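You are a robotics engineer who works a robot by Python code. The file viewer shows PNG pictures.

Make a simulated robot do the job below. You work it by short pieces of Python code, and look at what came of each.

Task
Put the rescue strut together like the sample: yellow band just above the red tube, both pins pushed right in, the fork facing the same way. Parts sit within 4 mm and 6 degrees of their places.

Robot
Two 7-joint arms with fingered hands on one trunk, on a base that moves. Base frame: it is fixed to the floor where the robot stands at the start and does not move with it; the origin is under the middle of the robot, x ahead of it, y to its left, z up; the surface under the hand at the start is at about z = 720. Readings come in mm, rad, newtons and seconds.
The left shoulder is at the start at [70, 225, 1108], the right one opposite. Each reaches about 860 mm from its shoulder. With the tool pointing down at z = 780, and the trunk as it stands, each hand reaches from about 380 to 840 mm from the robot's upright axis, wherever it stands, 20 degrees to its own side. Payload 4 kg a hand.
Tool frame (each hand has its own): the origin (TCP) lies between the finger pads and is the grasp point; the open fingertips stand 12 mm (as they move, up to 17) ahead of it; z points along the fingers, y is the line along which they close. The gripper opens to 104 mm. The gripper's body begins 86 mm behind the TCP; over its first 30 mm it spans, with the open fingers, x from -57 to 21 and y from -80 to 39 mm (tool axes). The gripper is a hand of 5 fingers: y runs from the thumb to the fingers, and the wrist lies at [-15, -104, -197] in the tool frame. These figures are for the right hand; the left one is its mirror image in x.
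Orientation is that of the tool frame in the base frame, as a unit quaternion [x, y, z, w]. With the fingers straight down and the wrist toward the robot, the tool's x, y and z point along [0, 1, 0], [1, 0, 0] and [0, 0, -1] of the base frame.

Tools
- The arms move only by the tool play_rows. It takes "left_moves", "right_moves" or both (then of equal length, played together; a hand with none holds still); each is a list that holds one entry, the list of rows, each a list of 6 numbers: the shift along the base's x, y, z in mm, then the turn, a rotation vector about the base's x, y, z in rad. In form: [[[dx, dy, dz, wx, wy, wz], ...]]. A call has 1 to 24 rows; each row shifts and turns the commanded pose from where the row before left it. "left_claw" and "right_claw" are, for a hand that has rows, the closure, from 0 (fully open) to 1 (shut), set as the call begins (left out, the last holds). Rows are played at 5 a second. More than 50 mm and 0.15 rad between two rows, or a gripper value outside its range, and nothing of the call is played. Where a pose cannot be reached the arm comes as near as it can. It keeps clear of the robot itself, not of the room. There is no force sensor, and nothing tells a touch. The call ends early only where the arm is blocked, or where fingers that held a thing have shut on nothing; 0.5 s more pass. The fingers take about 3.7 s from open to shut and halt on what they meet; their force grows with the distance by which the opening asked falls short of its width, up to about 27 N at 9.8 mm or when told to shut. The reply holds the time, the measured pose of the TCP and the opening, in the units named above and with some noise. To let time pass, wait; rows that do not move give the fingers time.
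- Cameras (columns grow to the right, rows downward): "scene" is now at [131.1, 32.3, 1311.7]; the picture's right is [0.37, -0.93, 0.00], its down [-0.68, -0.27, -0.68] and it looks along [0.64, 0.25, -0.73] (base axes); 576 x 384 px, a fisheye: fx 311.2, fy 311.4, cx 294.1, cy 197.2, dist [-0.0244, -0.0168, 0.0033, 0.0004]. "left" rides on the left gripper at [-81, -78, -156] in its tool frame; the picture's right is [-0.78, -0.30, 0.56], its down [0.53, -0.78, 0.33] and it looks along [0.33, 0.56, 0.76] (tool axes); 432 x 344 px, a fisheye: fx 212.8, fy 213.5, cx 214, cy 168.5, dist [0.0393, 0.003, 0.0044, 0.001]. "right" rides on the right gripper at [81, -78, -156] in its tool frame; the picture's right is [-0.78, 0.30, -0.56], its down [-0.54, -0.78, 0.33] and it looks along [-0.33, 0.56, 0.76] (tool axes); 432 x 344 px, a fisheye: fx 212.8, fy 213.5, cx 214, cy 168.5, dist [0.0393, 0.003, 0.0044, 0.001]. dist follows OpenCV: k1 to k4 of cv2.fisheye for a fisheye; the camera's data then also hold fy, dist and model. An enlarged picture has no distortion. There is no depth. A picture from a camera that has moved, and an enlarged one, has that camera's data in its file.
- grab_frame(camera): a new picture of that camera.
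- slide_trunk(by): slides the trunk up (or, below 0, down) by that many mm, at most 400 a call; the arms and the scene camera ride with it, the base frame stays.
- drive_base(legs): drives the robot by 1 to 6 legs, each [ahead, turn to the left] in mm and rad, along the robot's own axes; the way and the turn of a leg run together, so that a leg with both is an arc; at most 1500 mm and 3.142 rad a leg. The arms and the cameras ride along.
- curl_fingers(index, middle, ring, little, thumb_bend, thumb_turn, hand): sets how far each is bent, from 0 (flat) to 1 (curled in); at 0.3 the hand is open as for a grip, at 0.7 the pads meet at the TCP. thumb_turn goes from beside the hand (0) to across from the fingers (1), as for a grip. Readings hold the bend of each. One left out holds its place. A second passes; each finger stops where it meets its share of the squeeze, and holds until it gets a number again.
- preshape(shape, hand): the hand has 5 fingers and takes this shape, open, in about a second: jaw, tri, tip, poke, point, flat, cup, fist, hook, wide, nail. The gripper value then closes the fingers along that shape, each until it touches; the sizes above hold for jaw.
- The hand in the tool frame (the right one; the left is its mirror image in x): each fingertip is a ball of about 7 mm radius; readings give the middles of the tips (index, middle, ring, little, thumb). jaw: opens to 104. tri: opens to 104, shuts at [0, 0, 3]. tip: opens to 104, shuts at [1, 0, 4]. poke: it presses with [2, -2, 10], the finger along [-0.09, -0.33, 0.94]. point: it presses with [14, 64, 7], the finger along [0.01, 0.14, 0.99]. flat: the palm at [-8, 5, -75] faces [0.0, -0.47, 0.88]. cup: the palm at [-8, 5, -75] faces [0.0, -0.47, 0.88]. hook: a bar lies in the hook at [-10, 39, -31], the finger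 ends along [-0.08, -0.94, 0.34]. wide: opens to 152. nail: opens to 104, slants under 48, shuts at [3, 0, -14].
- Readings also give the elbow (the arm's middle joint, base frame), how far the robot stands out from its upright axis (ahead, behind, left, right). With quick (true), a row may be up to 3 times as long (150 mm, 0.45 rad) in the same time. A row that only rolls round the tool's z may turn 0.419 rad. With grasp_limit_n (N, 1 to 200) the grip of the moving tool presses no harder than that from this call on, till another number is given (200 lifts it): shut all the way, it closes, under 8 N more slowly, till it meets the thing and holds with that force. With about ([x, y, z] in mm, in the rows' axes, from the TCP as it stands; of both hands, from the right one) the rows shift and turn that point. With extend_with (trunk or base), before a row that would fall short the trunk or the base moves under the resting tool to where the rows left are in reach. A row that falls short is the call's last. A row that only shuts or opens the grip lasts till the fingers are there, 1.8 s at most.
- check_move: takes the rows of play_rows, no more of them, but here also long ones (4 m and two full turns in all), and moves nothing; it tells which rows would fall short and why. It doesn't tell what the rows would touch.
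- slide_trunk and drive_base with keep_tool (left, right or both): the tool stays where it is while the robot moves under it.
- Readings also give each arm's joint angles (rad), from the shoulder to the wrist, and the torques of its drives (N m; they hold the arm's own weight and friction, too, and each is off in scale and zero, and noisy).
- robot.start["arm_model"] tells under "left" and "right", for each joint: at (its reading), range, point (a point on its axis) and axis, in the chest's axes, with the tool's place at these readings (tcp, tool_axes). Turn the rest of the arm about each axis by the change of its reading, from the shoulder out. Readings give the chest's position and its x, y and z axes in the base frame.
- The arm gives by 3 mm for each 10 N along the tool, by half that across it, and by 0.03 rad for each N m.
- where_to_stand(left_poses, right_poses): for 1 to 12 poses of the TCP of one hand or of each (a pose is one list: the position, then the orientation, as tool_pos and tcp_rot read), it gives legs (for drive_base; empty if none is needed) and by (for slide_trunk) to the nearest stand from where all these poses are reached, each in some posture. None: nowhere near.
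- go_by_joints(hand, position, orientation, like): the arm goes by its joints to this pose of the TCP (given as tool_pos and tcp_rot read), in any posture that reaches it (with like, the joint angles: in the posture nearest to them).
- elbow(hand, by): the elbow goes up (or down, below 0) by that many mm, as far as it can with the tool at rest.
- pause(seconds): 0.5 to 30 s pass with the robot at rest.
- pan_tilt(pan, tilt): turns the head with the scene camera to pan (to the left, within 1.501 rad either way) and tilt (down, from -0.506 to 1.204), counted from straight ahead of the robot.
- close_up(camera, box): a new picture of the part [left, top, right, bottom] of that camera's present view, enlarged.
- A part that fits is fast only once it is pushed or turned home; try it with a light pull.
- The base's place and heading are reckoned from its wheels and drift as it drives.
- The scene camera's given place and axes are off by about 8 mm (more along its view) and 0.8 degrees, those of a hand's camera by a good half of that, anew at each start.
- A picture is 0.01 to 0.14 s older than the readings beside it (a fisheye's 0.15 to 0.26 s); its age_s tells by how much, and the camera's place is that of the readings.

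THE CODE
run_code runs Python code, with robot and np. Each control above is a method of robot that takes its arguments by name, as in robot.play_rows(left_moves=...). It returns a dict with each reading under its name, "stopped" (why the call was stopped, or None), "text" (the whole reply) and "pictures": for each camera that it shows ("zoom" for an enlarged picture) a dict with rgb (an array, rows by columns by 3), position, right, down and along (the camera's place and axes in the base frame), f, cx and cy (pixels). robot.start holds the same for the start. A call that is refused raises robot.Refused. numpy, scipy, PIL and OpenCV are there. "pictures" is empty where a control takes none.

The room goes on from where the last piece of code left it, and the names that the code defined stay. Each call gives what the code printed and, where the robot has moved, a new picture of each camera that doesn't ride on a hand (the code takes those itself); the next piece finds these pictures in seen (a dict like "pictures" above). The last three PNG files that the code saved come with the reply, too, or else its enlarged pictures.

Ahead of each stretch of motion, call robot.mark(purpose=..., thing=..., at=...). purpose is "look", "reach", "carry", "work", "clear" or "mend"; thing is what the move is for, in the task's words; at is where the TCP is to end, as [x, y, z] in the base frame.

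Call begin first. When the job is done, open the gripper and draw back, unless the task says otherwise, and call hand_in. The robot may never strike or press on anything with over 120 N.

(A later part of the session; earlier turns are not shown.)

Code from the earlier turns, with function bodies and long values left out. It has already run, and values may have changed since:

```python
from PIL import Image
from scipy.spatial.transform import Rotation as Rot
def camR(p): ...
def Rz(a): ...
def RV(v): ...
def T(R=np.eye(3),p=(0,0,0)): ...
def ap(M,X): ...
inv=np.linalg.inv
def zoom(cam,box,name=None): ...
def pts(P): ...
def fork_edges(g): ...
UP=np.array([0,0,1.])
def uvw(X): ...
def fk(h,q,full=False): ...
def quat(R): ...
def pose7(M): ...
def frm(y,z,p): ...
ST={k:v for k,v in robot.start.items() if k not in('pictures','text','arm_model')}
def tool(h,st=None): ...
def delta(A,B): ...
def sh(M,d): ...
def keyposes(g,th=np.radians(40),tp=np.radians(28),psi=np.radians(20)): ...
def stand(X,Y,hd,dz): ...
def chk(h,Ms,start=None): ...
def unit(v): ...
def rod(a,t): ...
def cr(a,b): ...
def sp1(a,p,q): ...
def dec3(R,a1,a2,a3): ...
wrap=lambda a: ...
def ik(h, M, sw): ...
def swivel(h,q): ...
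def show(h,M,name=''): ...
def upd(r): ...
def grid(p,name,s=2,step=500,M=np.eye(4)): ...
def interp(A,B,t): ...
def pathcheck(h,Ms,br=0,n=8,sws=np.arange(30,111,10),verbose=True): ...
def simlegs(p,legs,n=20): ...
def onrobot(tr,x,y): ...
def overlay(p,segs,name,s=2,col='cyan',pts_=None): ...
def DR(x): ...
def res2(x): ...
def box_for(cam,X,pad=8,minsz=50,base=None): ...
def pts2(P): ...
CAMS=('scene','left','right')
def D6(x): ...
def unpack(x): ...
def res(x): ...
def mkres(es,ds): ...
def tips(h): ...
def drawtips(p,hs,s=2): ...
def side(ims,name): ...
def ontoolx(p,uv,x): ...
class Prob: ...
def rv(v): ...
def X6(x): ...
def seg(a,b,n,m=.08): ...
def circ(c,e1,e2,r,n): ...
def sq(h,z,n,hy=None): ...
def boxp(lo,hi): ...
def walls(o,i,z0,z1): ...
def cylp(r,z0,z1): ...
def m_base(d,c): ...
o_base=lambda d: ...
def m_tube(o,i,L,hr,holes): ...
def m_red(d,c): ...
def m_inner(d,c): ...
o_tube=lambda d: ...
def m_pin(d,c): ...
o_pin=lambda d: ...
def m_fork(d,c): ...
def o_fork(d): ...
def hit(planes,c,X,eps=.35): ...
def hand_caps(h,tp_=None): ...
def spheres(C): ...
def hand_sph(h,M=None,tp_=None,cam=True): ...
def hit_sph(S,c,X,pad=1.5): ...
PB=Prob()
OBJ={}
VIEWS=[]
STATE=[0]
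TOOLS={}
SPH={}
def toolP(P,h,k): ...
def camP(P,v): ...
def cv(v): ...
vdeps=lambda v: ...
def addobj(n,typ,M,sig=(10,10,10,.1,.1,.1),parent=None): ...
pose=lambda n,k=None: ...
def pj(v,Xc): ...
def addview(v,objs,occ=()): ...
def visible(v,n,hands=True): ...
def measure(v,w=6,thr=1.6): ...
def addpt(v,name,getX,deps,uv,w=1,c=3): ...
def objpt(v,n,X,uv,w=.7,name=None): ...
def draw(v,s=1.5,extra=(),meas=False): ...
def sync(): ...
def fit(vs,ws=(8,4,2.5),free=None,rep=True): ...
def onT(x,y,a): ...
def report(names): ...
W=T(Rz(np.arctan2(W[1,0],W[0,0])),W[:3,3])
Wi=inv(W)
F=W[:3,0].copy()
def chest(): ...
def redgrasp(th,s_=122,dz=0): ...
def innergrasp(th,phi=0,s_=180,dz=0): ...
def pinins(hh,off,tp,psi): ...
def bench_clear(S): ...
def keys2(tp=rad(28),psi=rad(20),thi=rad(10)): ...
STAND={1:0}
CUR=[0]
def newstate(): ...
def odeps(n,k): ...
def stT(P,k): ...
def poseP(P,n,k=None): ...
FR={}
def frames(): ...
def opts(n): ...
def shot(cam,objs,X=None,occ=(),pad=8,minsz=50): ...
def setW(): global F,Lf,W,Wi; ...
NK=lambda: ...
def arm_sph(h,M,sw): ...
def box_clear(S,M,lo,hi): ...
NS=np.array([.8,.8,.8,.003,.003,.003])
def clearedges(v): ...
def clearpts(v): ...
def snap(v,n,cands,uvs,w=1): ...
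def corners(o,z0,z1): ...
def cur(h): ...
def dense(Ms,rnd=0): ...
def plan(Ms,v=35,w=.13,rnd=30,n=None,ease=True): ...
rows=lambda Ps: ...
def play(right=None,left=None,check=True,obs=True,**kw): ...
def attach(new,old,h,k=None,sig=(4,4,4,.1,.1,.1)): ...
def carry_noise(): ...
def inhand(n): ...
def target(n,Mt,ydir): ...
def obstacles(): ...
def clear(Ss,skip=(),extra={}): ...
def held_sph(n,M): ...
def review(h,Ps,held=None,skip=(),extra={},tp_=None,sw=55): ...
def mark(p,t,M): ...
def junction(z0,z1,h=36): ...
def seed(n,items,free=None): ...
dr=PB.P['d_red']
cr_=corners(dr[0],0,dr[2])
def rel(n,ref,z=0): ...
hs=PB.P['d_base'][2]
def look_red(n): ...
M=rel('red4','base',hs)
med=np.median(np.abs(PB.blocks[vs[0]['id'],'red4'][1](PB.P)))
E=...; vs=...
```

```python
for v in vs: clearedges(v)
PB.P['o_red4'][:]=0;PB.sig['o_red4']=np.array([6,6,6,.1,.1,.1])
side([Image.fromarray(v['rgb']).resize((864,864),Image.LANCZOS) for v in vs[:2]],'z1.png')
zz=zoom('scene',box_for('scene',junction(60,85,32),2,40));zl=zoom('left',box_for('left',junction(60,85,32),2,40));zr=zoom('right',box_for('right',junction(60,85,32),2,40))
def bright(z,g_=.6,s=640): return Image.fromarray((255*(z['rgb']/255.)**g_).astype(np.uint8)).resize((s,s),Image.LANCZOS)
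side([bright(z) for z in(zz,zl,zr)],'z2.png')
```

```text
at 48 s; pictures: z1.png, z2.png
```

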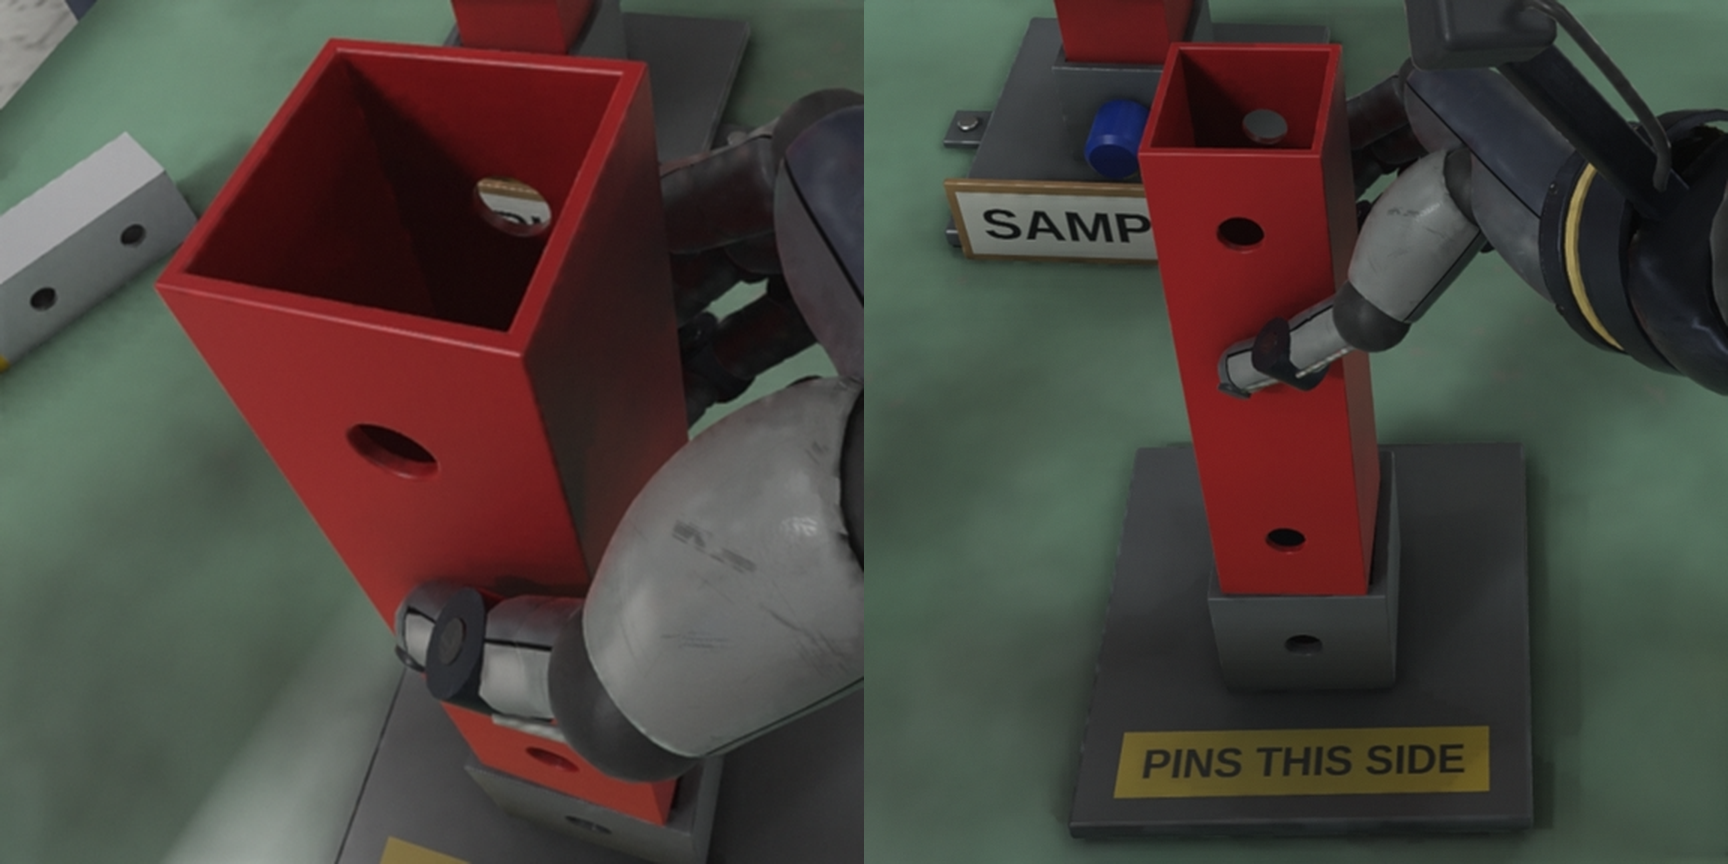

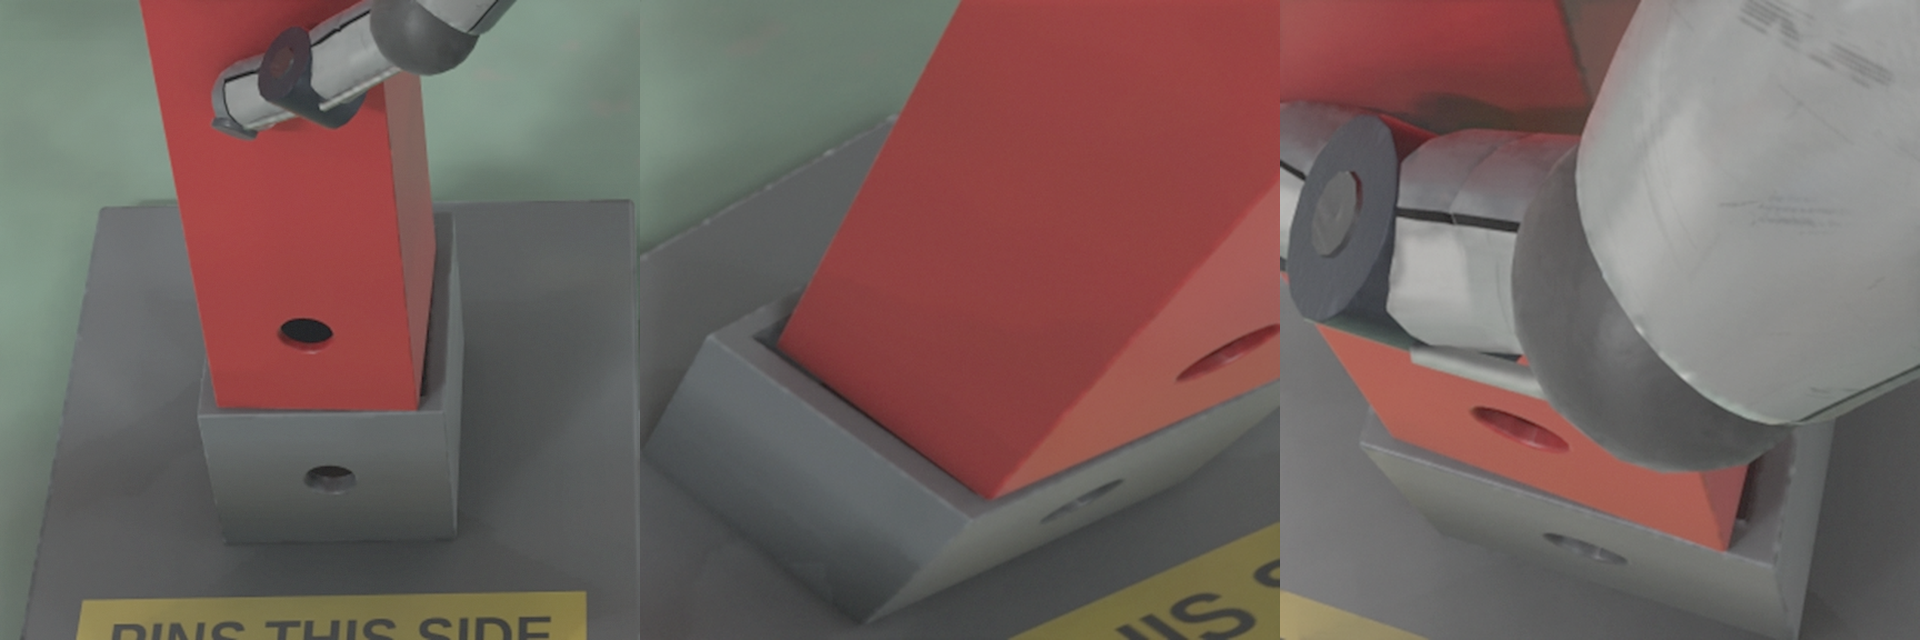

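```python
PB.solve(NK(),it=3)
seed('red4',[(vs[0],corners(dr[0],dr[2],dr[2]),np.array([(156,285),(331,39),(649,63),(522,355)])/2),(vs[1],cr_,(np.array([(1139,153),(1322,154),(1342,44),(1170,42),(1222,592),(1367,594)])-[864,0])/1.5)])
fit(vs,(6,4,2,2),free=['o_red4']+NK());report(['o_red4']+NK());rel('red4','base',hs)
def dd(A,B): return np.array(delta(Wi@A,Wi@B))*[1,1,1,57.3,57.3,57.3]
k=STATE[0]
print('commanded',dd(toolP(PB.P,'right',k-1),E));print('read',dd(TOOLS['right',k-1],TOOLS['right',k]));print('seen',dd(toolP(PB.P,'right',k-1),toolP(PB.P,'right',k)))
print('tube',dd(pose('red3',k-1),pose('red4',k)))
for j in(k-2,k-1,k): print(j,dd(TOOLS['right',j],toolP(PB.P,'right',j)))
print('prev read',dd(TOOLS['right',k-2],TOOLS['right',k-1]),'seen',dd(toolP(PB.P,'right',k-2),toolP(PB.P,'right',k-1)))
side([draw(v,1) for v in vs[1:]],'z2.png');print(ST['right_fingertips'])
```

```text
53 right [('red4', 95, 0.21)]
54 scene [('red4', 131, 0.28), ('base', 87, 0.25)]
55 scene [('red4', 55, 0.3), ('base', 70, 0.29)]
56 left [('red4', 64, 0.16), ('base', 82, 0.29)]
57 right [('red4', 40, 0.21), ('base', 60, 0.14)]
o_red4 (array([ 1.37, -6.74, -0.98]), array([-0.04, -0.66,  3.73])) sd [0.17 0.16 0.23 0.   0.   0.  ]
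n_scene_8 (array([-0.09,  0.12, -0.01]), array([-0.  , -0.03, -0.03])) sd [0.67 0.65 0.58 0.   0.   0.  ]
n_left_8 (array([-0.32, -0.15, -0.12]), array([ 0.05, -0.1 ,  0.03])) sd [0.59 0.59 0.7  0.   0.   0.  ]
n_right_8 (array([ 0.38, -0.64, -0.46]), array([0.08, 0.  , 0.13])) sd [0.27 0.25 0.31 0.   0.   0.  ]
red4 in base pos [-4.36 -0.27 -0.33] rot deg [-0.38  2.31 -2.58]
commanded [ -0.36   0.65 -11.67  -0.29  -0.11  -0.02]
read [ 1.71 -0.07 -4.1   0.49 -0.54 -0.03]
seen [ 1.15 -0.48 -4.71  0.02 -0.52 -0.04]
tube [-4.44 -0.24 -2.98 -0.68  2.2  -2.59]
6 [-0.01  0.1  -0.06  0.12 -0.   -0.02]
7 [-0.08  0.33  1.21  0.47  0.12 -0.02]
8 [-0.64 -0.08  0.6   0.    0.15 -0.03]
prev read [-1.43  1.48 -7.9  -2.78  0.56  0.02] seen [-1.5   1.71 -6.63 -2.43  0.69  0.02]
[[5.5, 29.4, 4.5], [-10.8, 28.7, 3.6], [-28.1, 27.5, 0.5], [-42.2, 25.5, -11.7], [3.3, -30.1, 3.2]]
at 48 s; pictures: none, as the robot has not moved
```

```python
mark('mend','red tube',sh(cur('right'),-UP*60))
play(right=[[0,0,5,0,0,0],[0,0,5,0,0,0]]);print(ST['right_fingertips'])
addobj('red5','red',inv(toolP(PB.P,'right',6))@pose('red2',6),(5,5,5,.08,.08,.08),'right')
def score(vs,n):
    s=0;t=0
    for v in vs:
        if (v['id'],n) in PB.blocks: r=PB.blocks[v['id'],n][1](PB.P);s+=(np.abs(r)<.8).sum();t+=len(visible(v,n)[0])
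    return s/max(t,1)
def robustfit(vs,n,tries=8,jit=(2,.02),good=.8,pivot=(0,0,0),extra=()):
    rng=np.random.default_rng(0);fr=['o_'+n]+NK()+list(extra);x0={f:PB.P[f].copy() for f in fr};best=(-1,None)
    for i in range(tries):
        for f in fr: PB.P[f][:]=x0[f]
        if i>1:
            w=rng.normal(size=3)*jit[1];PB.P['o_'+n]+=np.r_[rng.normal(size=3)*jit[0]+np.cross(w,OBJ[n]['M'][:3,3]-pivot),w]
        fit(vs,(5,3,2) if i==0 else (20,14,10,7,4,3,2),free=fr,rep=False);s=score(vs,n)
        if s>best[0]: best=(s,{f:PB.P[f].copy() for f in fr})
        if i>=1 and best[0]>good: break
    for f in fr: PB.P[f][:]=best[1][f]
    fit(vs,(2,2),free=fr);print('score',round(best[0],2),'tries',i+1)
def look_red(n):
    vs=[shot('right',[n]),shot('scene',[n,'base']),shot('scene',[n,'base'],junction(40,125)),shot('left',[n,'base'],junction(12,125,60)),shot('right',[n,'base'],junction(12,100,70))]
    robustfit(vs,n);report(['o_'+n]+NK());rel(n,'base',hs);side([draw(v,1.3) for v in vs[2:]],'z2.png');return vs
vs=look_red('red5')
```

```text
{"right joints allow a turn about the tool's z of": [1.745, -4.014]}
right W [  0.07   3.56 197.85] open 38.5 q [ 0.58  0.22 -0.67  2.06  0.49 -1.34  1.26] sw 29 tq [11.57, -2.34, 4.38, 6.77, 0.02, 1.53, 0.19] chest z 1109.6
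[[5.5, 29.4, 4.5], [-10.8, 28.7, 3.6], [-28.4, 28.5, 0.1], [-42.2, 25.5, -11.7], [0.9, -29.8, 3.1]]
58 right [('red5', 82, 0.22)]
59 scene [('red5', 126, 0.28), ('base', 90, 0.28)]
60 scene [('red5', 58, 0.36), ('base', 71, 0.31)]
61 left [('red5', 65, 0.23), ('base', 83, 0.22)]
62 right [('red5', 36, 0.21), ('base', 47, 0.19)]
score 0.85 tries 2
o_red5 (array([-1.5 ,  0.31, -0.37]), array([-0.26, -0.44,  1.2 ])) sd [0.19 0.2  0.27 0.   0.   0.  ]
n_scene_9 (array([-0.2 ,  0.07, -0.14]), array([-0.01, -0.02, -0.06])) sd [0.67 0.65 0.59 0.   0.   0.  ]
n_left_9 (array([ 0.26,  0.17, -0.26]), array([ 0.01, -0.01, -0.01])) sd [0.59 0.59 0.7  0.   0.   0.  ]
n_right_9 (array([ 0.21, -0.64,  0.25]), array([0.07, 0.09, 0.06])) sd [0.27 0.26 0.33 0.   0.   0.  ]
red5 in base pos [-2.56  0.59  0.15] rot deg [-0.69  0.92 -0.72]
at 50 s; pictures: scene, z2.png
```

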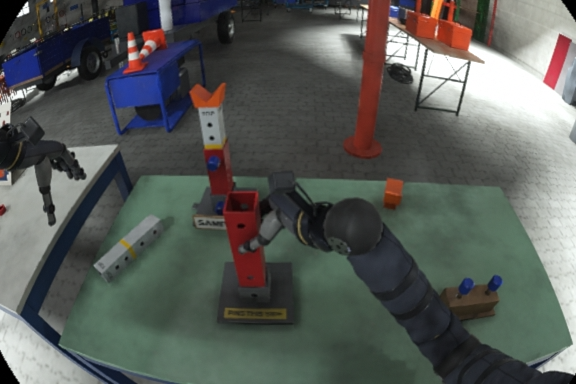

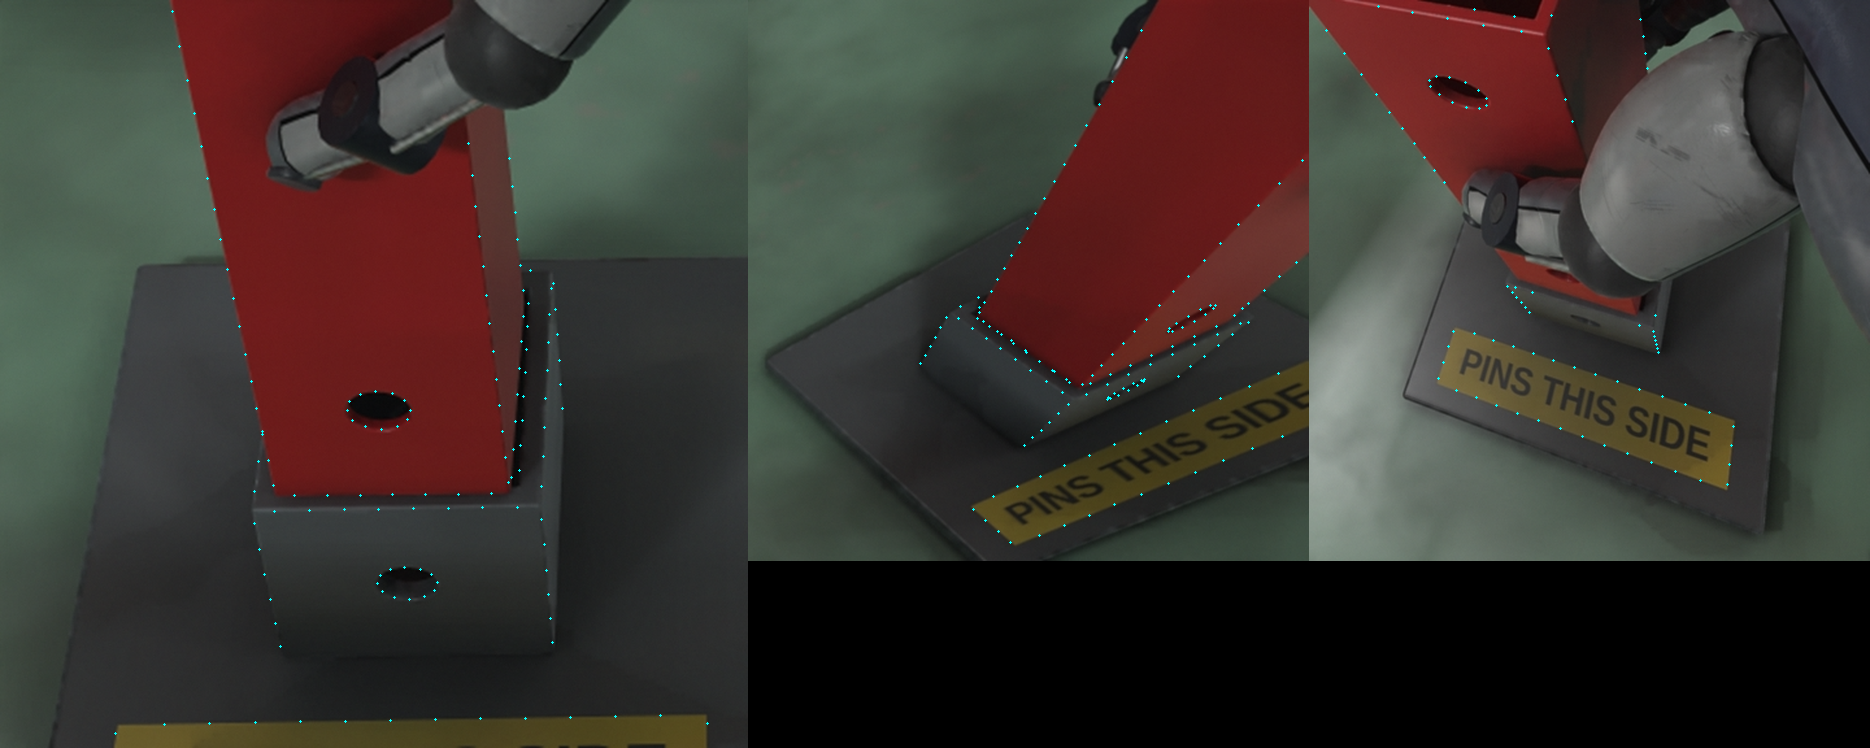

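```python
LOG=[]
def nudge(n,d,rdeg=(0,0,0),pivot=(0,0,0),rows_=2,ease=False):
    h=OBJ[n]['parent'];A=cur(h);p=ap(pose(n),pivot);R=RV(W[:3,:3]@np.radians(rdeg))
    E=T(R,p+W[:3,:3]@np.array(d,float)-R@p)@A;r0=tool(h)
    play(**{h:rows(plan([A,E],n=rows_,ease=ease))});carry_noise()
    print('cmd',dd(A,E),'\nread',dd(r0,tool(h)));LOG.append((h,STATE[0],dd(A,E),dd(r0,tool(h))))
nudge('red5',(2.7,-.6,-1.2),(0,0,.72),rows_=3)
attach('red6','red5','right',sig=(2,2,2,.03,.03,.03));vs=look_red('red6')
```

```text
{"right joints allow a turn about the tool's z of": [1.92, -3.84]}
right W [  4.69   1.38 197.05] open 38.5 q [ 0.59  0.22 -0.66  2.05  0.5  -1.33  1.25] sw 30 tq [10.62, -2.69, 4.19, 6.1, 0.07, 1.73, 0.17] chest z 1109.6
cmd [ 2.66 -0.58 -1.2   0.    0.    0.72] 
read [ 4.61 -2.18 -0.8  -0.08 -0.04  0.33]
63 right [('red6', 85, 0.2)]
64 scene [('red6', 127, 0.27), ('base', 99, 0.2)]
65 scene [('red6', 53, 0.28), ('base', 80, 0.27)]
66 left [('red6', 65, 0.2), ('base', 88, 0.25)]
67 right [('red6', 37, 0.23), ('base', 67, 0.21)]
score 0.83 tries 2
o_red6 (array([ 1.39, -1.43,  0.5 ]), array([ 0.25,  0.06, -0.04])) sd [0.19 0.17 0.27 0.   0.   0.  ]
n_scene_10 (array([-0.17, -0.06, -0.02]), array([-0.02, -0.03, -0.03])) sd [0.67 0.63 0.59 0.   0.   0.  ]
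n_left_10 (array([ 0.36,  0.37, -0.22]), array([ 0.08, -0.02, -0.05])) sd [0.58 0.59 0.69 0.   0.   0.  ]
n_right_10 (array([ 0.16, -1.36, -0.45]), array([0.03, 0.04, 0.01])) sd [0.26 0.25 0.32 0.   0.   0.  ]
red6 in base pos [ 0.15 -1.15  0.52] rot deg [-0.76  0.95 -0.18]
at 50 s; pictures: scene, z2.png
```

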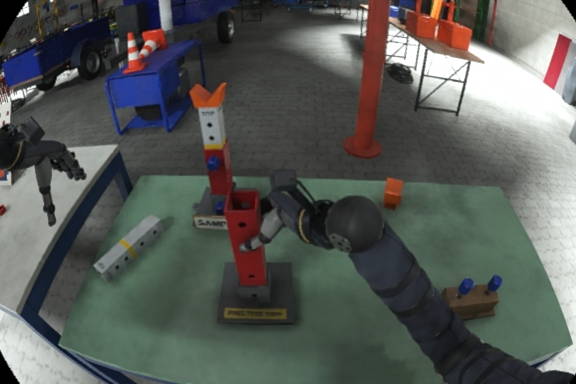

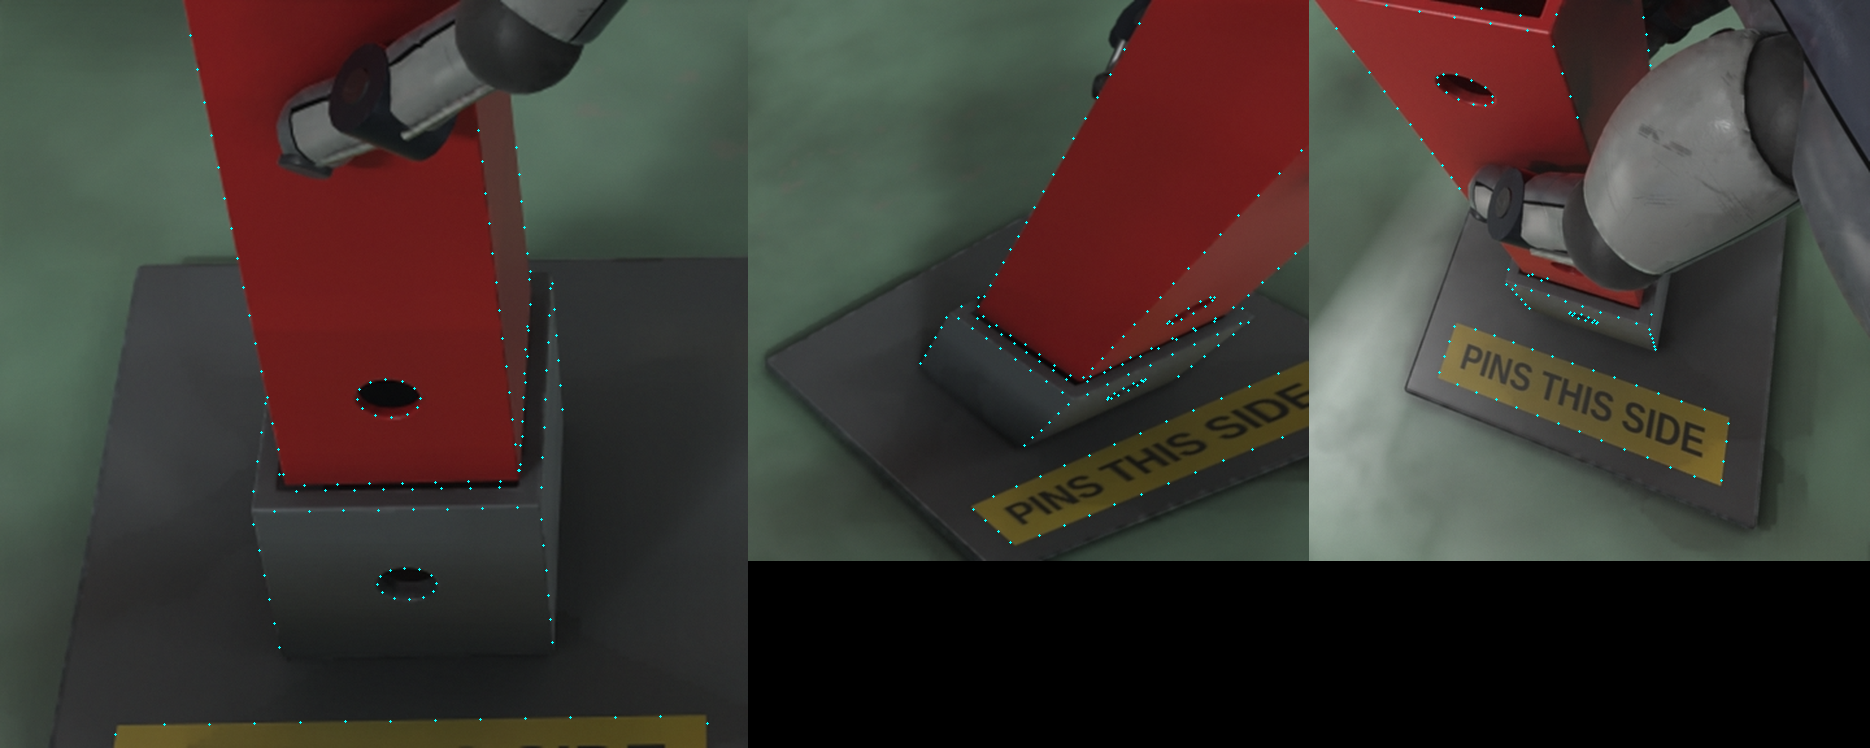

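```python
for h in('right','left','scene'):
    seen_=set()
    for v in VIEWS:
        if v['cam']==h and v['k'] not in seen_ and v['k']>1:
            seen_.add(v['k']);Cc=camP(PB.P,v)
            if h=='scene': print(h,v['k'],'given',(Wi@v['M'])[:3,3],'fit',(Wi@Cc)[:3,3]);continue
            print(h,v['k'],v['Mt'][:3,3],np.degrees(Rot.from_matrix(v['Mt'][:3,:3]).as_rotvec()),'given',(Wi@v['M'])[:3,3],'fit-given',dd(v['M'],Cc))
```

```text
right 2 [  81.08  -77.43 -156.4 ] [-38.69  38.48 143.6 ] given [-73.78 -56.3  415.15] fit-given [-0.94  3.93  1.62 -0.04 -0.13  0.18]
right 3 [  83.88  -77.21 -155.85] [-38.52  38.58 143.69] given [ -28.52 -344.67  105.95] fit-given [-2.56 -2.57 -2.82  0.14 -0.88  0.23]
right 4 [  82.71  -77.16 -155.8 ] [-38.53  38.54 143.61] given [  74.06 -343.45   90.25] fit-given [-4.4  -1.68 -1.59  0.19  0.09  0.25]
right 5 [  83.24  -77.56 -156.49] [-38.73  38.24 143.78] given [  72.93 -343.3    93.05] fit-given [-3.82 -1.37 -1.38  0.05 -0.1   0.19]
right 6 [  81.65  -78.28 -156.44] [-38.6   38.27 143.62] given [-74.43 -67.54 371.25] fit-given [-1.25  1.25  3.7  -0.04 -0.17 -0.07]
right 7 [  80.4   -77.69 -155.62] [-38.59  38.44 143.66] given [-73.65 -58.31 365.65] fit-given [-0.9   0.65  4.74  0.3  -0.05 -0.06]
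right 8 [  80.92  -78.47 -154.93] [-38.6   38.44 143.65] given [-74.33 -58.89 360.25] fit-given [-1.43  1.59  4.64 -0.16 -0.02 -0.07]
right 9 [  80.6   -77.02 -155.69] [-38.7   38.61 143.67] given [-74.08 -55.74 364.15] fit-given [-1.55  1.71  3.85 -0.08 -0.08 -0.03]
right 10 [  81.75  -77.29 -155.58] [-38.53  38.27 143.77] given [-69.51 -57.25 364.15] fit-given [-2.45  1.31  4.28 -0.13 -0.15 -0.03]
left 2 [ -80.99  -79.22 -155.68] [ -38.78  -38.52 -143.63] given [-106.15  230.94  473.35] fit-given [ 5.25  5.45 -1.98  0.11  0.38 -0.09]
left 3 [ -78.88  -76.68 -157.3 ] [ -38.61  -38.45 -143.62] given [-103.5   232.31  473.35] fit-given [ 3.29  5.01 -0.9   0.02  0.54 -0.15]
left 4 [ -78.98  -76.72 -157.2 ] [ -38.62  -38.47 -143.62] given [-103.56  232.44  473.15] fit-given [ 3.53  5.14 -1.36 -0.03  0.5  -0.25]
left 6 [ -78.88  -76.68 -157.3 ] [ -38.59  -38.46 -143.62] given [-103.29  232.54  473.05] fit-given [ 3.58  5.03 -1.25 -0.03  0.54 -0.25]
left 7 [ -78.98  -76.72 -157.3 ] [ -38.6   -38.45 -143.63] given [-103.29  232.54  473.05] fit-given [ 3.84  5.21 -1.37 -0.03  0.59 -0.22]
left 8 [ -79.43  -76.92 -156.  ] [ -38.69  -38.54 -143.63] given [-104.62  232.24  472.85] fit-given [ 3.85  5.02 -1.18 -0.07  0.55 -0.21]
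left 9 [ -80.16  -77.24 -156.1 ] [ -38.61  -38.44 -143.68] given [-104.37  231.81  472.65] fit-given [ 4.12  5.32 -1.22  0.01  0.51 -0.17]
left 10 [ -80.03  -77.29 -156.1 ] [ -38.6   -38.43 -143.66] given [-104.32  231.67  472.55] fit-given [ 4.55  5.39 -1.17  0.01  0.58 -0.13]
scene 2 given [-360.69  -74.9   603.15] fit [-359.62  -70.01  598.69]
scene 3 given [-359.55  -75.28  602.95] fit [-360.49  -70.45  598.81]
scene 4 given [-359.56  -75.06  602.95] fit [-359.7   -70.37  598.82]
scene 5 given [-359.56  -75.06  602.95] fit [-359.46  -70.21  598.72]
scene 6 given [-359.3   -74.95  603.15] fit [-359.31  -70.01  598.92]
scene 7 given [-359.3   -74.95  603.15] fit [-359.26  -69.63  598.63]
scene 8 given [-360.28  -75.73  603.55] fit [-360.3   -70.86  599.13]
scene 9 given [-359.3   -74.95  603.15] fit [-359.39  -69.98  598.84]
scene 10 given [-359.24  -75.08  603.15] fit [-359.16  -70.14  598.87]
at 50 s; pictures: none, as the robot has not moved
```

```python
MT={'right':T(RV(np.radians([-38.61,38.44,143.66])),[81,-78,-156]),'left':T(RV(np.radians([-38.61,-38.44,-143.66])),[-81,-78,-156])}
def newstate():
    frames();STATE[0]+=1;k=STATE[0];STAND[k]=CUR[0]
    for c in CAMS: PB.add('n_%s_%d'%(c,k),np.zeros(6),NS)
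    for h in('left','right'):
        M=T(camR(FR[h]),FR[h]['position'])@inv(MT[h]);TOOLS[h,k]=M;SPH[h,k]=(hand_sph(h,M,cam=False),hand_sph(h,M))
    return k
def play(right=None,left=None,check=True,obs=True,**kw):
    a={}
    if right is not None:a['right_moves']=[right]
    if left is not None:a['left_moves']=[left]
    if check:
        t=robot.check_move(**a)['text']
        if 'fall short' in t: raise RuntimeError(t)
    r=upd(robot.play_rows(**a,**kw))
    ex={k:v for k,v in r.items() if k not in robot.start and 'allow' not in k}
    if ex: print(ex)
    for h in('left','right'):
        if h+'_moves' in a: print(h,'W',(Wi@tool(h))[:3,3],'open',ST[h+'_opening'],'q',np.array(ST[h+'_joint angles']),'elbow',ap(Wi,ST[h+'_elbow']).round(),'tq',ST[h+'_joint torques'],'chest z',ST['chest position'][2])
    if obs: newstate()
    return r
def regrip(new,old,sig=(2,2,2,.03,.03,.03)):
    o=OBJ[old];x=PB.P['o_'+old];addobj(new,o['typ'],T(rv(x[3:])@o['M'][:3,:3],o['M'][:3,3]+x[:3]),sig,o['parent'])
nudge('red6',(0,1.4,-.8),rows_=2)
regrip('red7','red6');vs=look_red('red7')
```

```text
right W [  4.46   2.89 197.35] open 38.5 q [ 0.58  0.22 -0.66  2.05  0.5  -1.33  1.25] elbow [-238. -354.  131.] tq [10.75, -3.85, 4.02, 6.35, -0.04, 1.55, 0.19] chest z 1109.6
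cmd [ 0.   1.4 -0.8  0.   0.   0. ] 
read [-0.23  1.51  0.3   0.04  0.21 -0.08]
68 right [('red7', 83, 0.23)]
69 scene [('red7', 124, 0.31), ('base', 99, 0.32)]
70 scene [('red7', 53, 0.34), ('base', 81, 0.29)]
71 left [('red7', 65, 0.17), ('base', 88, 0.27)]
72 right [('red7', 34, 0.25), ('base', 65, 0.19)]
score 0.84 tries 2
o_red7 (array([-0.85,  0.13, -0.7 ]), array([-0.12, -0.04, -0.1 ])) sd [0.19 0.18 0.27 0.   0.   0.  ]
n_scene_11 (array([-0.3 ,  0.01, -0.19]), array([-0.  , -0.01, -0.08])) sd [0.67 0.63 0.59 0.   0.   0.  ]
n_left_11 (array([ 0.22,  0.27, -0.25]), array([ 0.02, -0.03, -0.03])) sd [0.58 0.59 0.69 0.   0.   0.  ]
n_right_11 (array([-0.46, -0.51, -1.11]), array([0.1 , 0.04, 0.04])) sd [0.26 0.25 0.32 0.   0.   0.  ]
red7 in base pos [ 0.82 -0.98 -0.14] rot deg [-0.76  0.87 -0.19]
at 51 s; pictures: scene, z2.png
```

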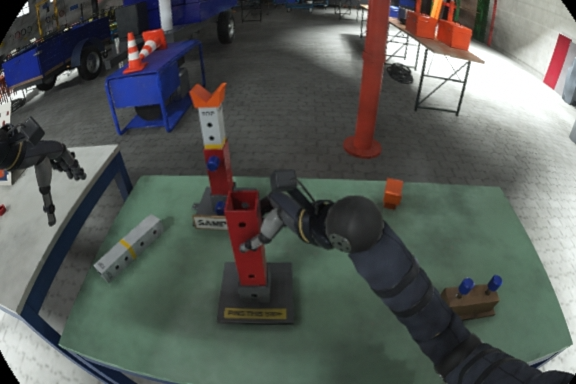

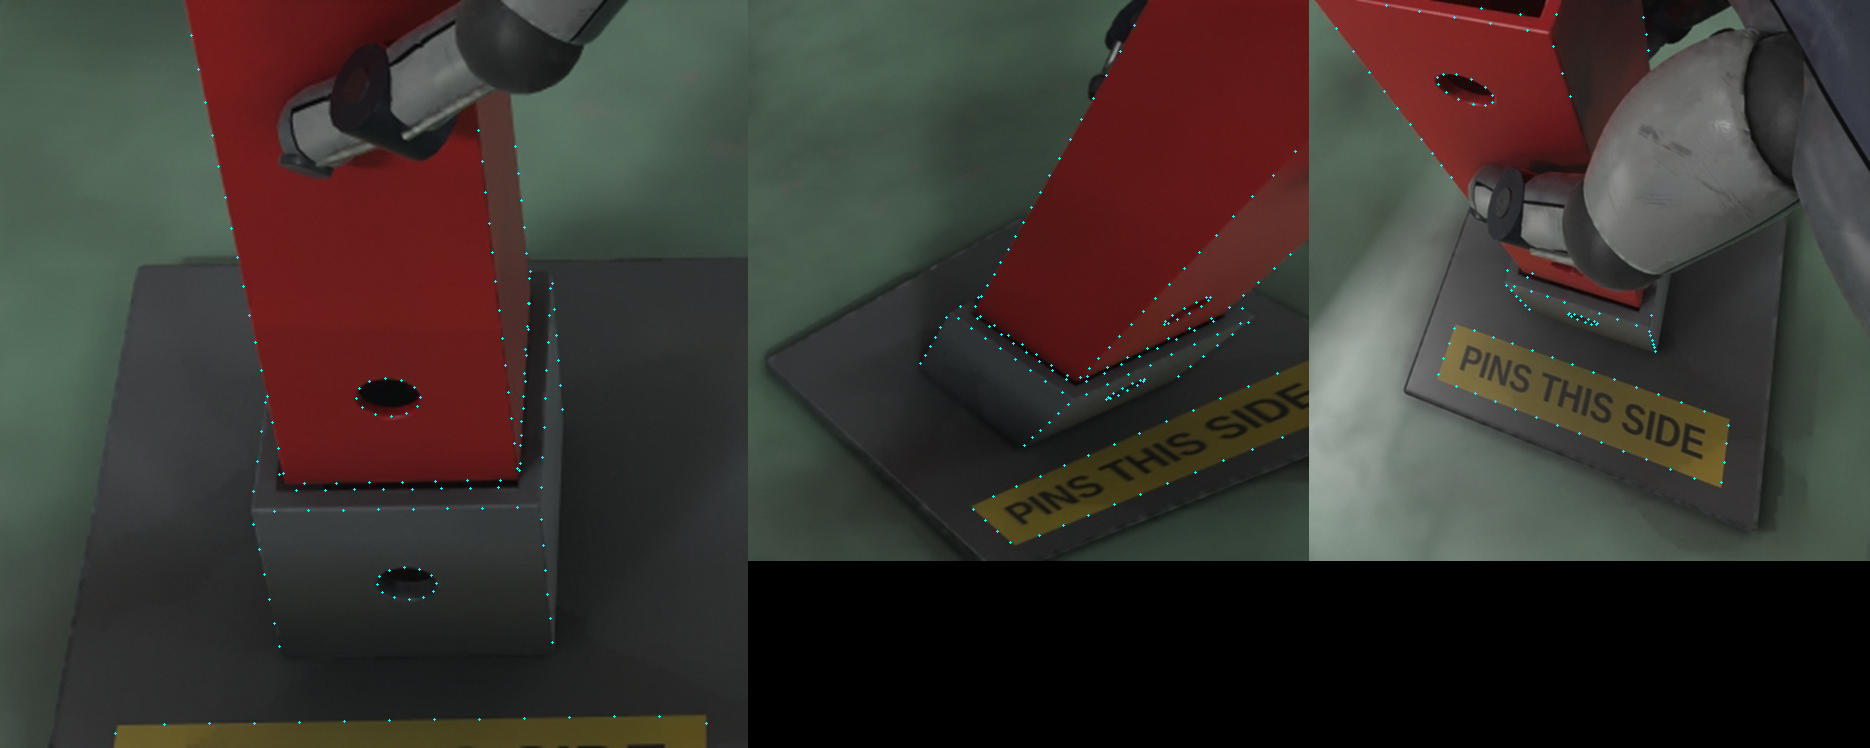

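```python
nudge('red7',(-.4,1.2,-.3),rows_=1)
regrip('red8','red7');vs=look_red('red8')
```

```text
right W [  3.3    2.72 195.35] open 38.5 q [ 0.58  0.22 -0.67  2.05  0.5  -1.33  1.25] elbow [-239. -353.  126.] tq [11.16, -3.7, 4.1, 5.84, -0.1, 1.65, 0.23] chest z 1109.6
cmd [-0.4  1.2 -0.3  0.   0.   0. ] 
read [-1.16 -0.16 -2.    0.14 -0.02  0.2 ]
73 right [('red8', 82, 0.21)]
74 scene [('red8', 124, 0.3), ('base', 99, 0.26)]
75 scene [('red8', 54, 0.28), ('base', 81, 0.25)]
76 left [('red8', 64, 0.19), ('base', 90, 0.31)]
77 right [('red8', 36, 0.26), ('base', 53, 0.14)]
score 0.83 tries 2
o_red8 (array([ 0.03,  0.1 , -0.12]), array([-0.04, -0.01, -0.02])) sd [0.19 0.19 0.27 0.   0.   0.  ]
n_scene_12 (array([-0.33,  0.23, -0.1 ]), array([ 0.01, -0.  , -0.05])) sd [0.67 0.64 0.59 0.   0.   0.  ]
n_left_12 (array([ 0.19,  0.26, -0.22]), array([ 0.03, -0.02, -0.04])) sd [0.58 0.59 0.69 0.   0.   0.  ]
n_right_12 (array([ 0.08,  0.89, -2.37]), array([0.06, 0.07, 0.02])) sd [0.27 0.25 0.32 0.   0.   0.  ]
red8 in base pos [ 0.31 -0.62 -0.34] rot deg [-0.73  0.82 -0.21]
at 52 s; pictures: scene, z2.png
```

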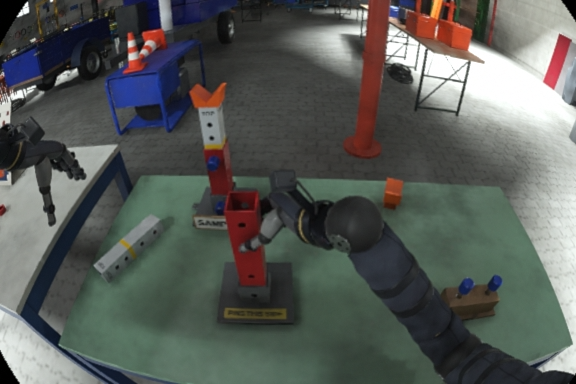

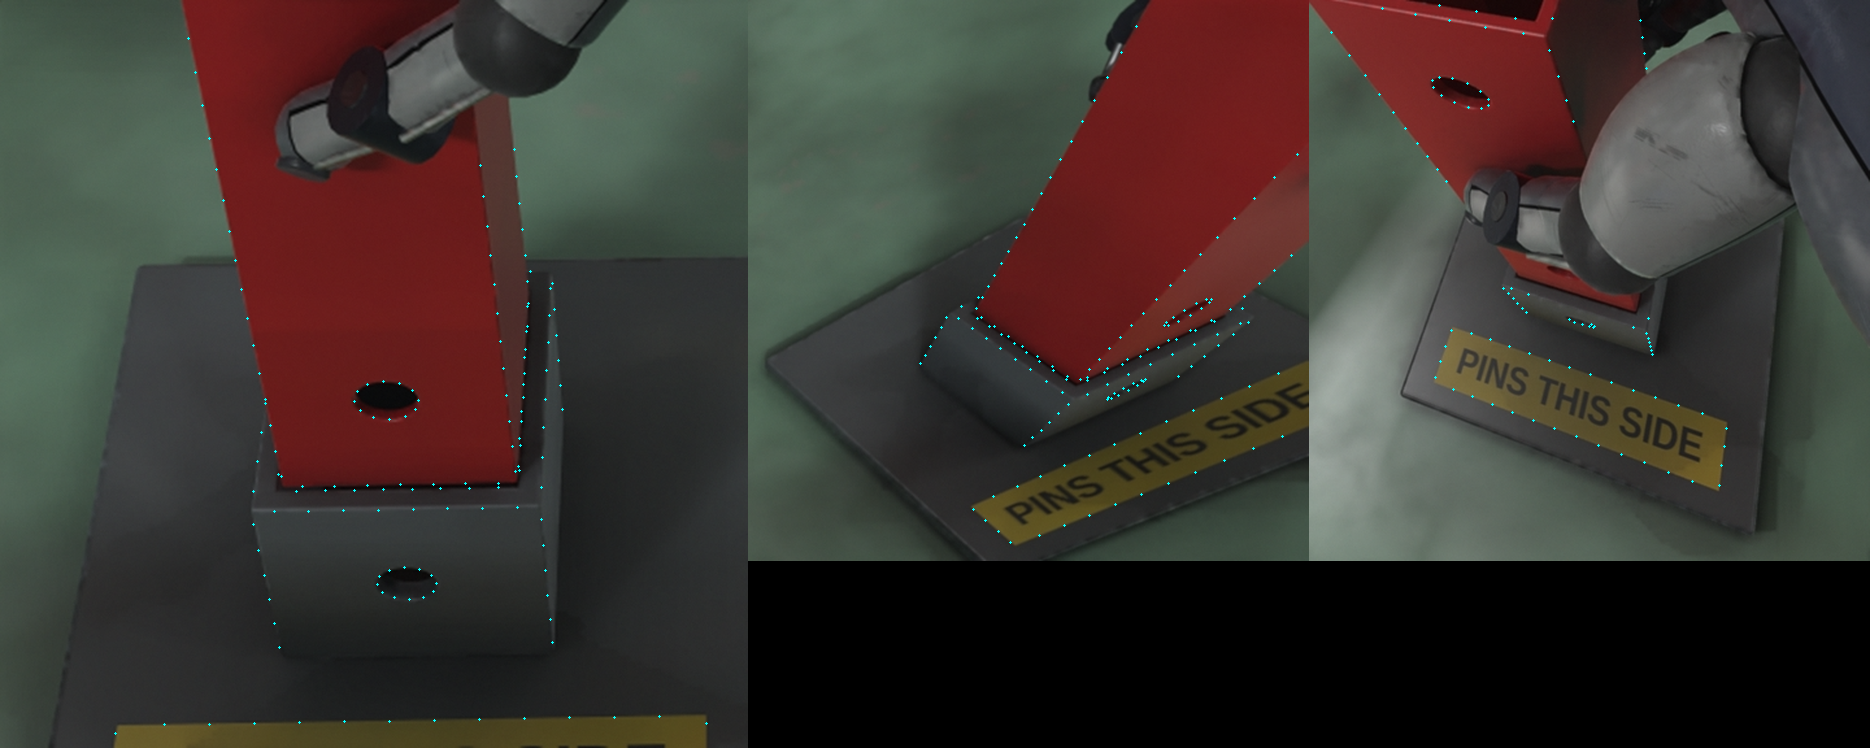

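```python
NS=np.array([1.2,1.2,1.2,.003,.003,.003])
for n in PB.sig:
    if n.startswith('n_'): PB.sig[n]=NS.copy()
def wrow(x,y,z): return [float(v) for v in W[:3,:3]@[x,y,z]]+[0.,0.,0.]
mark('carry','red tube',sh(cur('right'),-UP*60))
play(right=[wrow(0,1,-.4),wrow(0,.3,-1.8),wrow(0,0,-2.8)]);carry_noise()
regrip('red9','red8');vs=look_red('red9')
```

```text
right W [  2.47   4.6  189.35] open 38.9 q [ 0.57  0.22 -0.67  2.04  0.49 -1.31  1.25] elbow [-237. -353.  127.] tq [11.32, -3.29, 4.21, 6.22, 0.12, 1.7, 0.17] chest z 1109.6
78 right [('red9', 83, 0.22)]
79 scene [('red9', 114, 0.37), ('base', 98, 0.18)]
80 scene [('red9', 40, 0.36), ('base', 79, 0.32)]
81 left [('red9', 51, 0.25), ('base', 90, 0.28)]
82 right [('red9', 41, 0.27), ('base', 45, 0.21)]
score 0.8 tries 2
o_red9 (array([-1.05,  0.28, -0.97]), array([ 0.05, -0.67, -0.24])) sd [0.2  0.22 0.3  0.   0.   0.  ]
n_scene_13 (array([-0.2 ,  0.62,  0.02]), array([ 0.02, -0.  , -0.02])) sd [0.88 0.83 0.74 0.   0.   0.  ]
n_left_13 (array([0.24, 0.31, 0.01]), array([ 0.07, -0.04, -0.02])) sd [0.71 0.73 0.93 0.   0.   0.  ]
n_right_13 (array([ 2.01, -0.83, -2.35]), array([0.06, 0.05, 0.07])) sd [0.32 0.28 0.38 0.   0.   0.  ]
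red9 in base pos [-0.36  0.44 -5.89] rot deg [-1.43  0.66  0.08]
at 53 s; pictures: scene, z2.png
```

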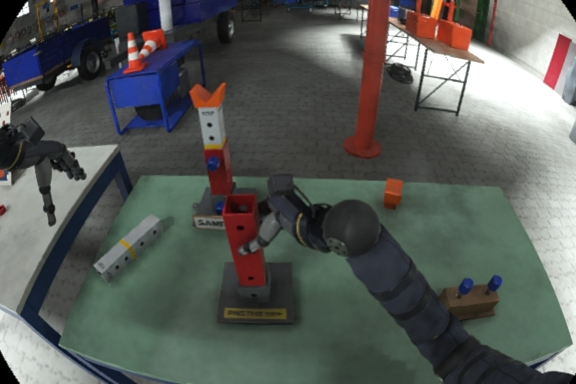

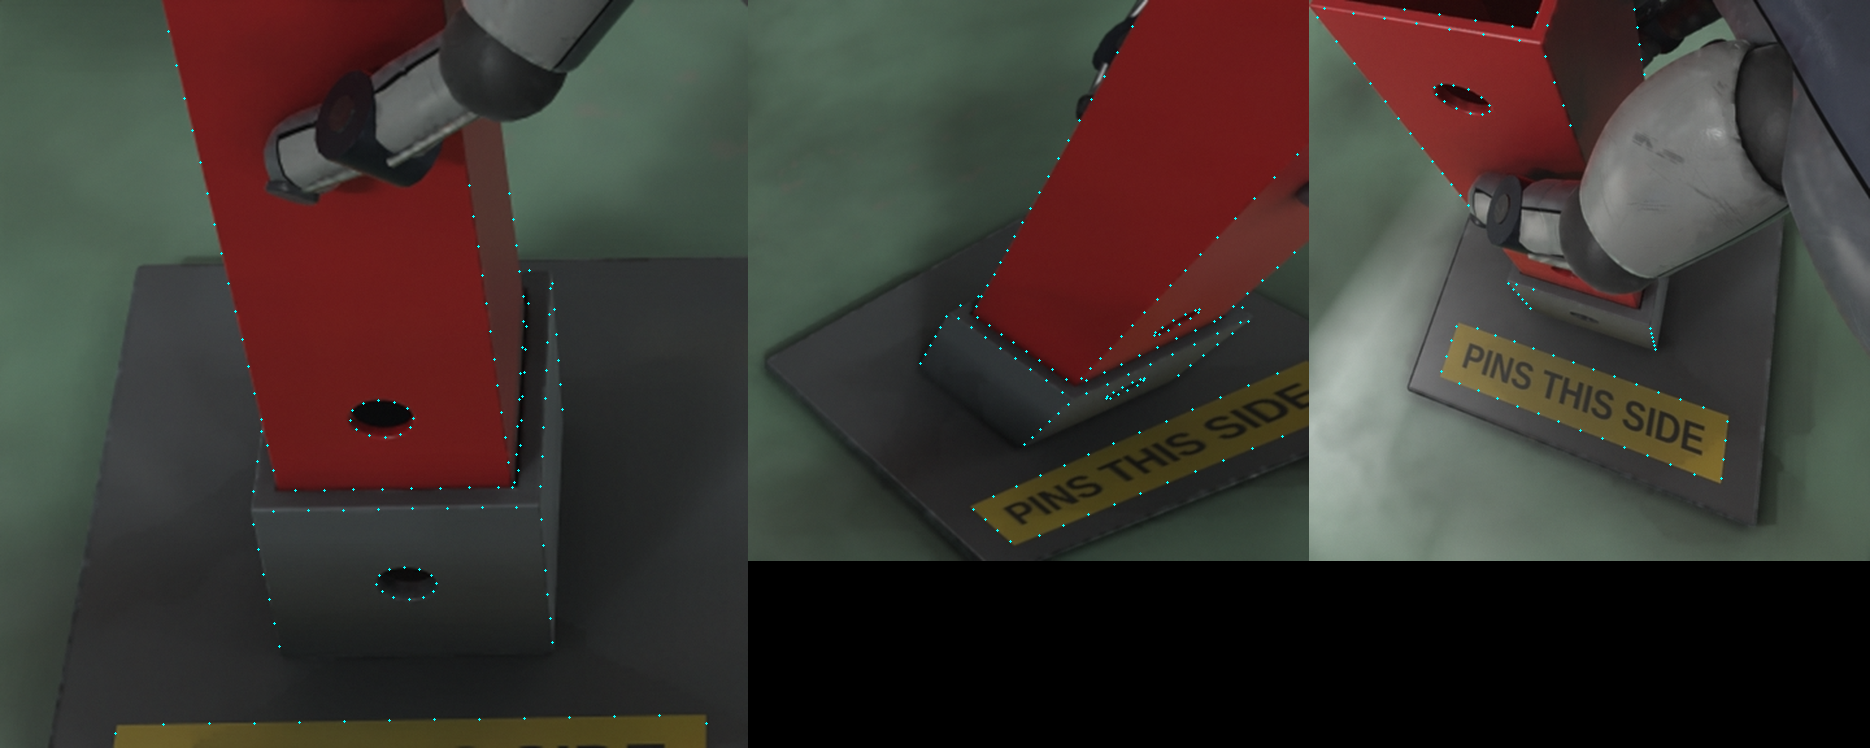

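```python
pt=PB.P['d_base'][5]
E1=target('red8',pose('base')@T(p=[0,0,hs-18]),F);E2=target('red8',pose('base')@T(p=[0,0,pt-1.5]),F)
Ps=plan([cur('right'),E1],n=2,ease=False)+plan([E1,E2],v=10)[1:]
review('right',Ps,sw=28)
play(right=rows(Ps));carry_noise()
regrip('red10','red8');vs=look_red('red10');side([draw(v,1.3) for v in vs[:2]],'z1.png')
```

```text
8 rows
hand {'socket': [89, 82, 76, 71, 62, 53, 43, 37, 33]}
arm {}
every row is in reach
right W [  1.56   1.95 136.55] open 38.9 q [ 0.46  0.27 -0.7   1.99  0.46 -1.13  1.2 ] elbow [-271. -369.  111.] tq [7.95, -1.76, 2.36, 5.57, 0.2, 0.84, -0.05] chest z 1108.7
83 right [('red10', 82, 0.23)]
84 scene [('red10', 89, 0.34), ('base', 88, 0.15)]
85 scene [('red10', 52, 0.43), ('base', 71, 0.23)]
86 left [('red10', 52, 0.27), ('base', 89, 0.26)]
87 right [('red10', 54, 0.26), ('base', 40, 0.12)]
score 0.81 tries 2
o_red10 (array([0.05, 0.1 , 0.06]), array([ 0.1 ,  0.01, -0.14])) sd [0.24 0.34 0.36 0.   0.   0.  ]
n_scene_14 (array([-0.17,  0.53,  0.14]), array([-0.03, -0.  , -0.04])) sd [0.87 0.81 0.76 0.   0.   0.  ]
n_left_14 (array([ 0.36,  0.71, -0.54]), array([ 0.06,  0.02, -0.  ])) sd [0.71 0.73 0.74 0.   0.   0.  ]
n_right_14 (array([ 0.29,  0.01, -0.11]), array([ 0.05,  0.03, -0.01])) sd [0.31 0.21 0.35 0.   0.   0.  ]
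red10 in base pos [  0.37   0.03 -59.82] rot deg [0.04 0.06 0.4 ]
at 55 s; pictures: scene, z2.png, z1.png
```

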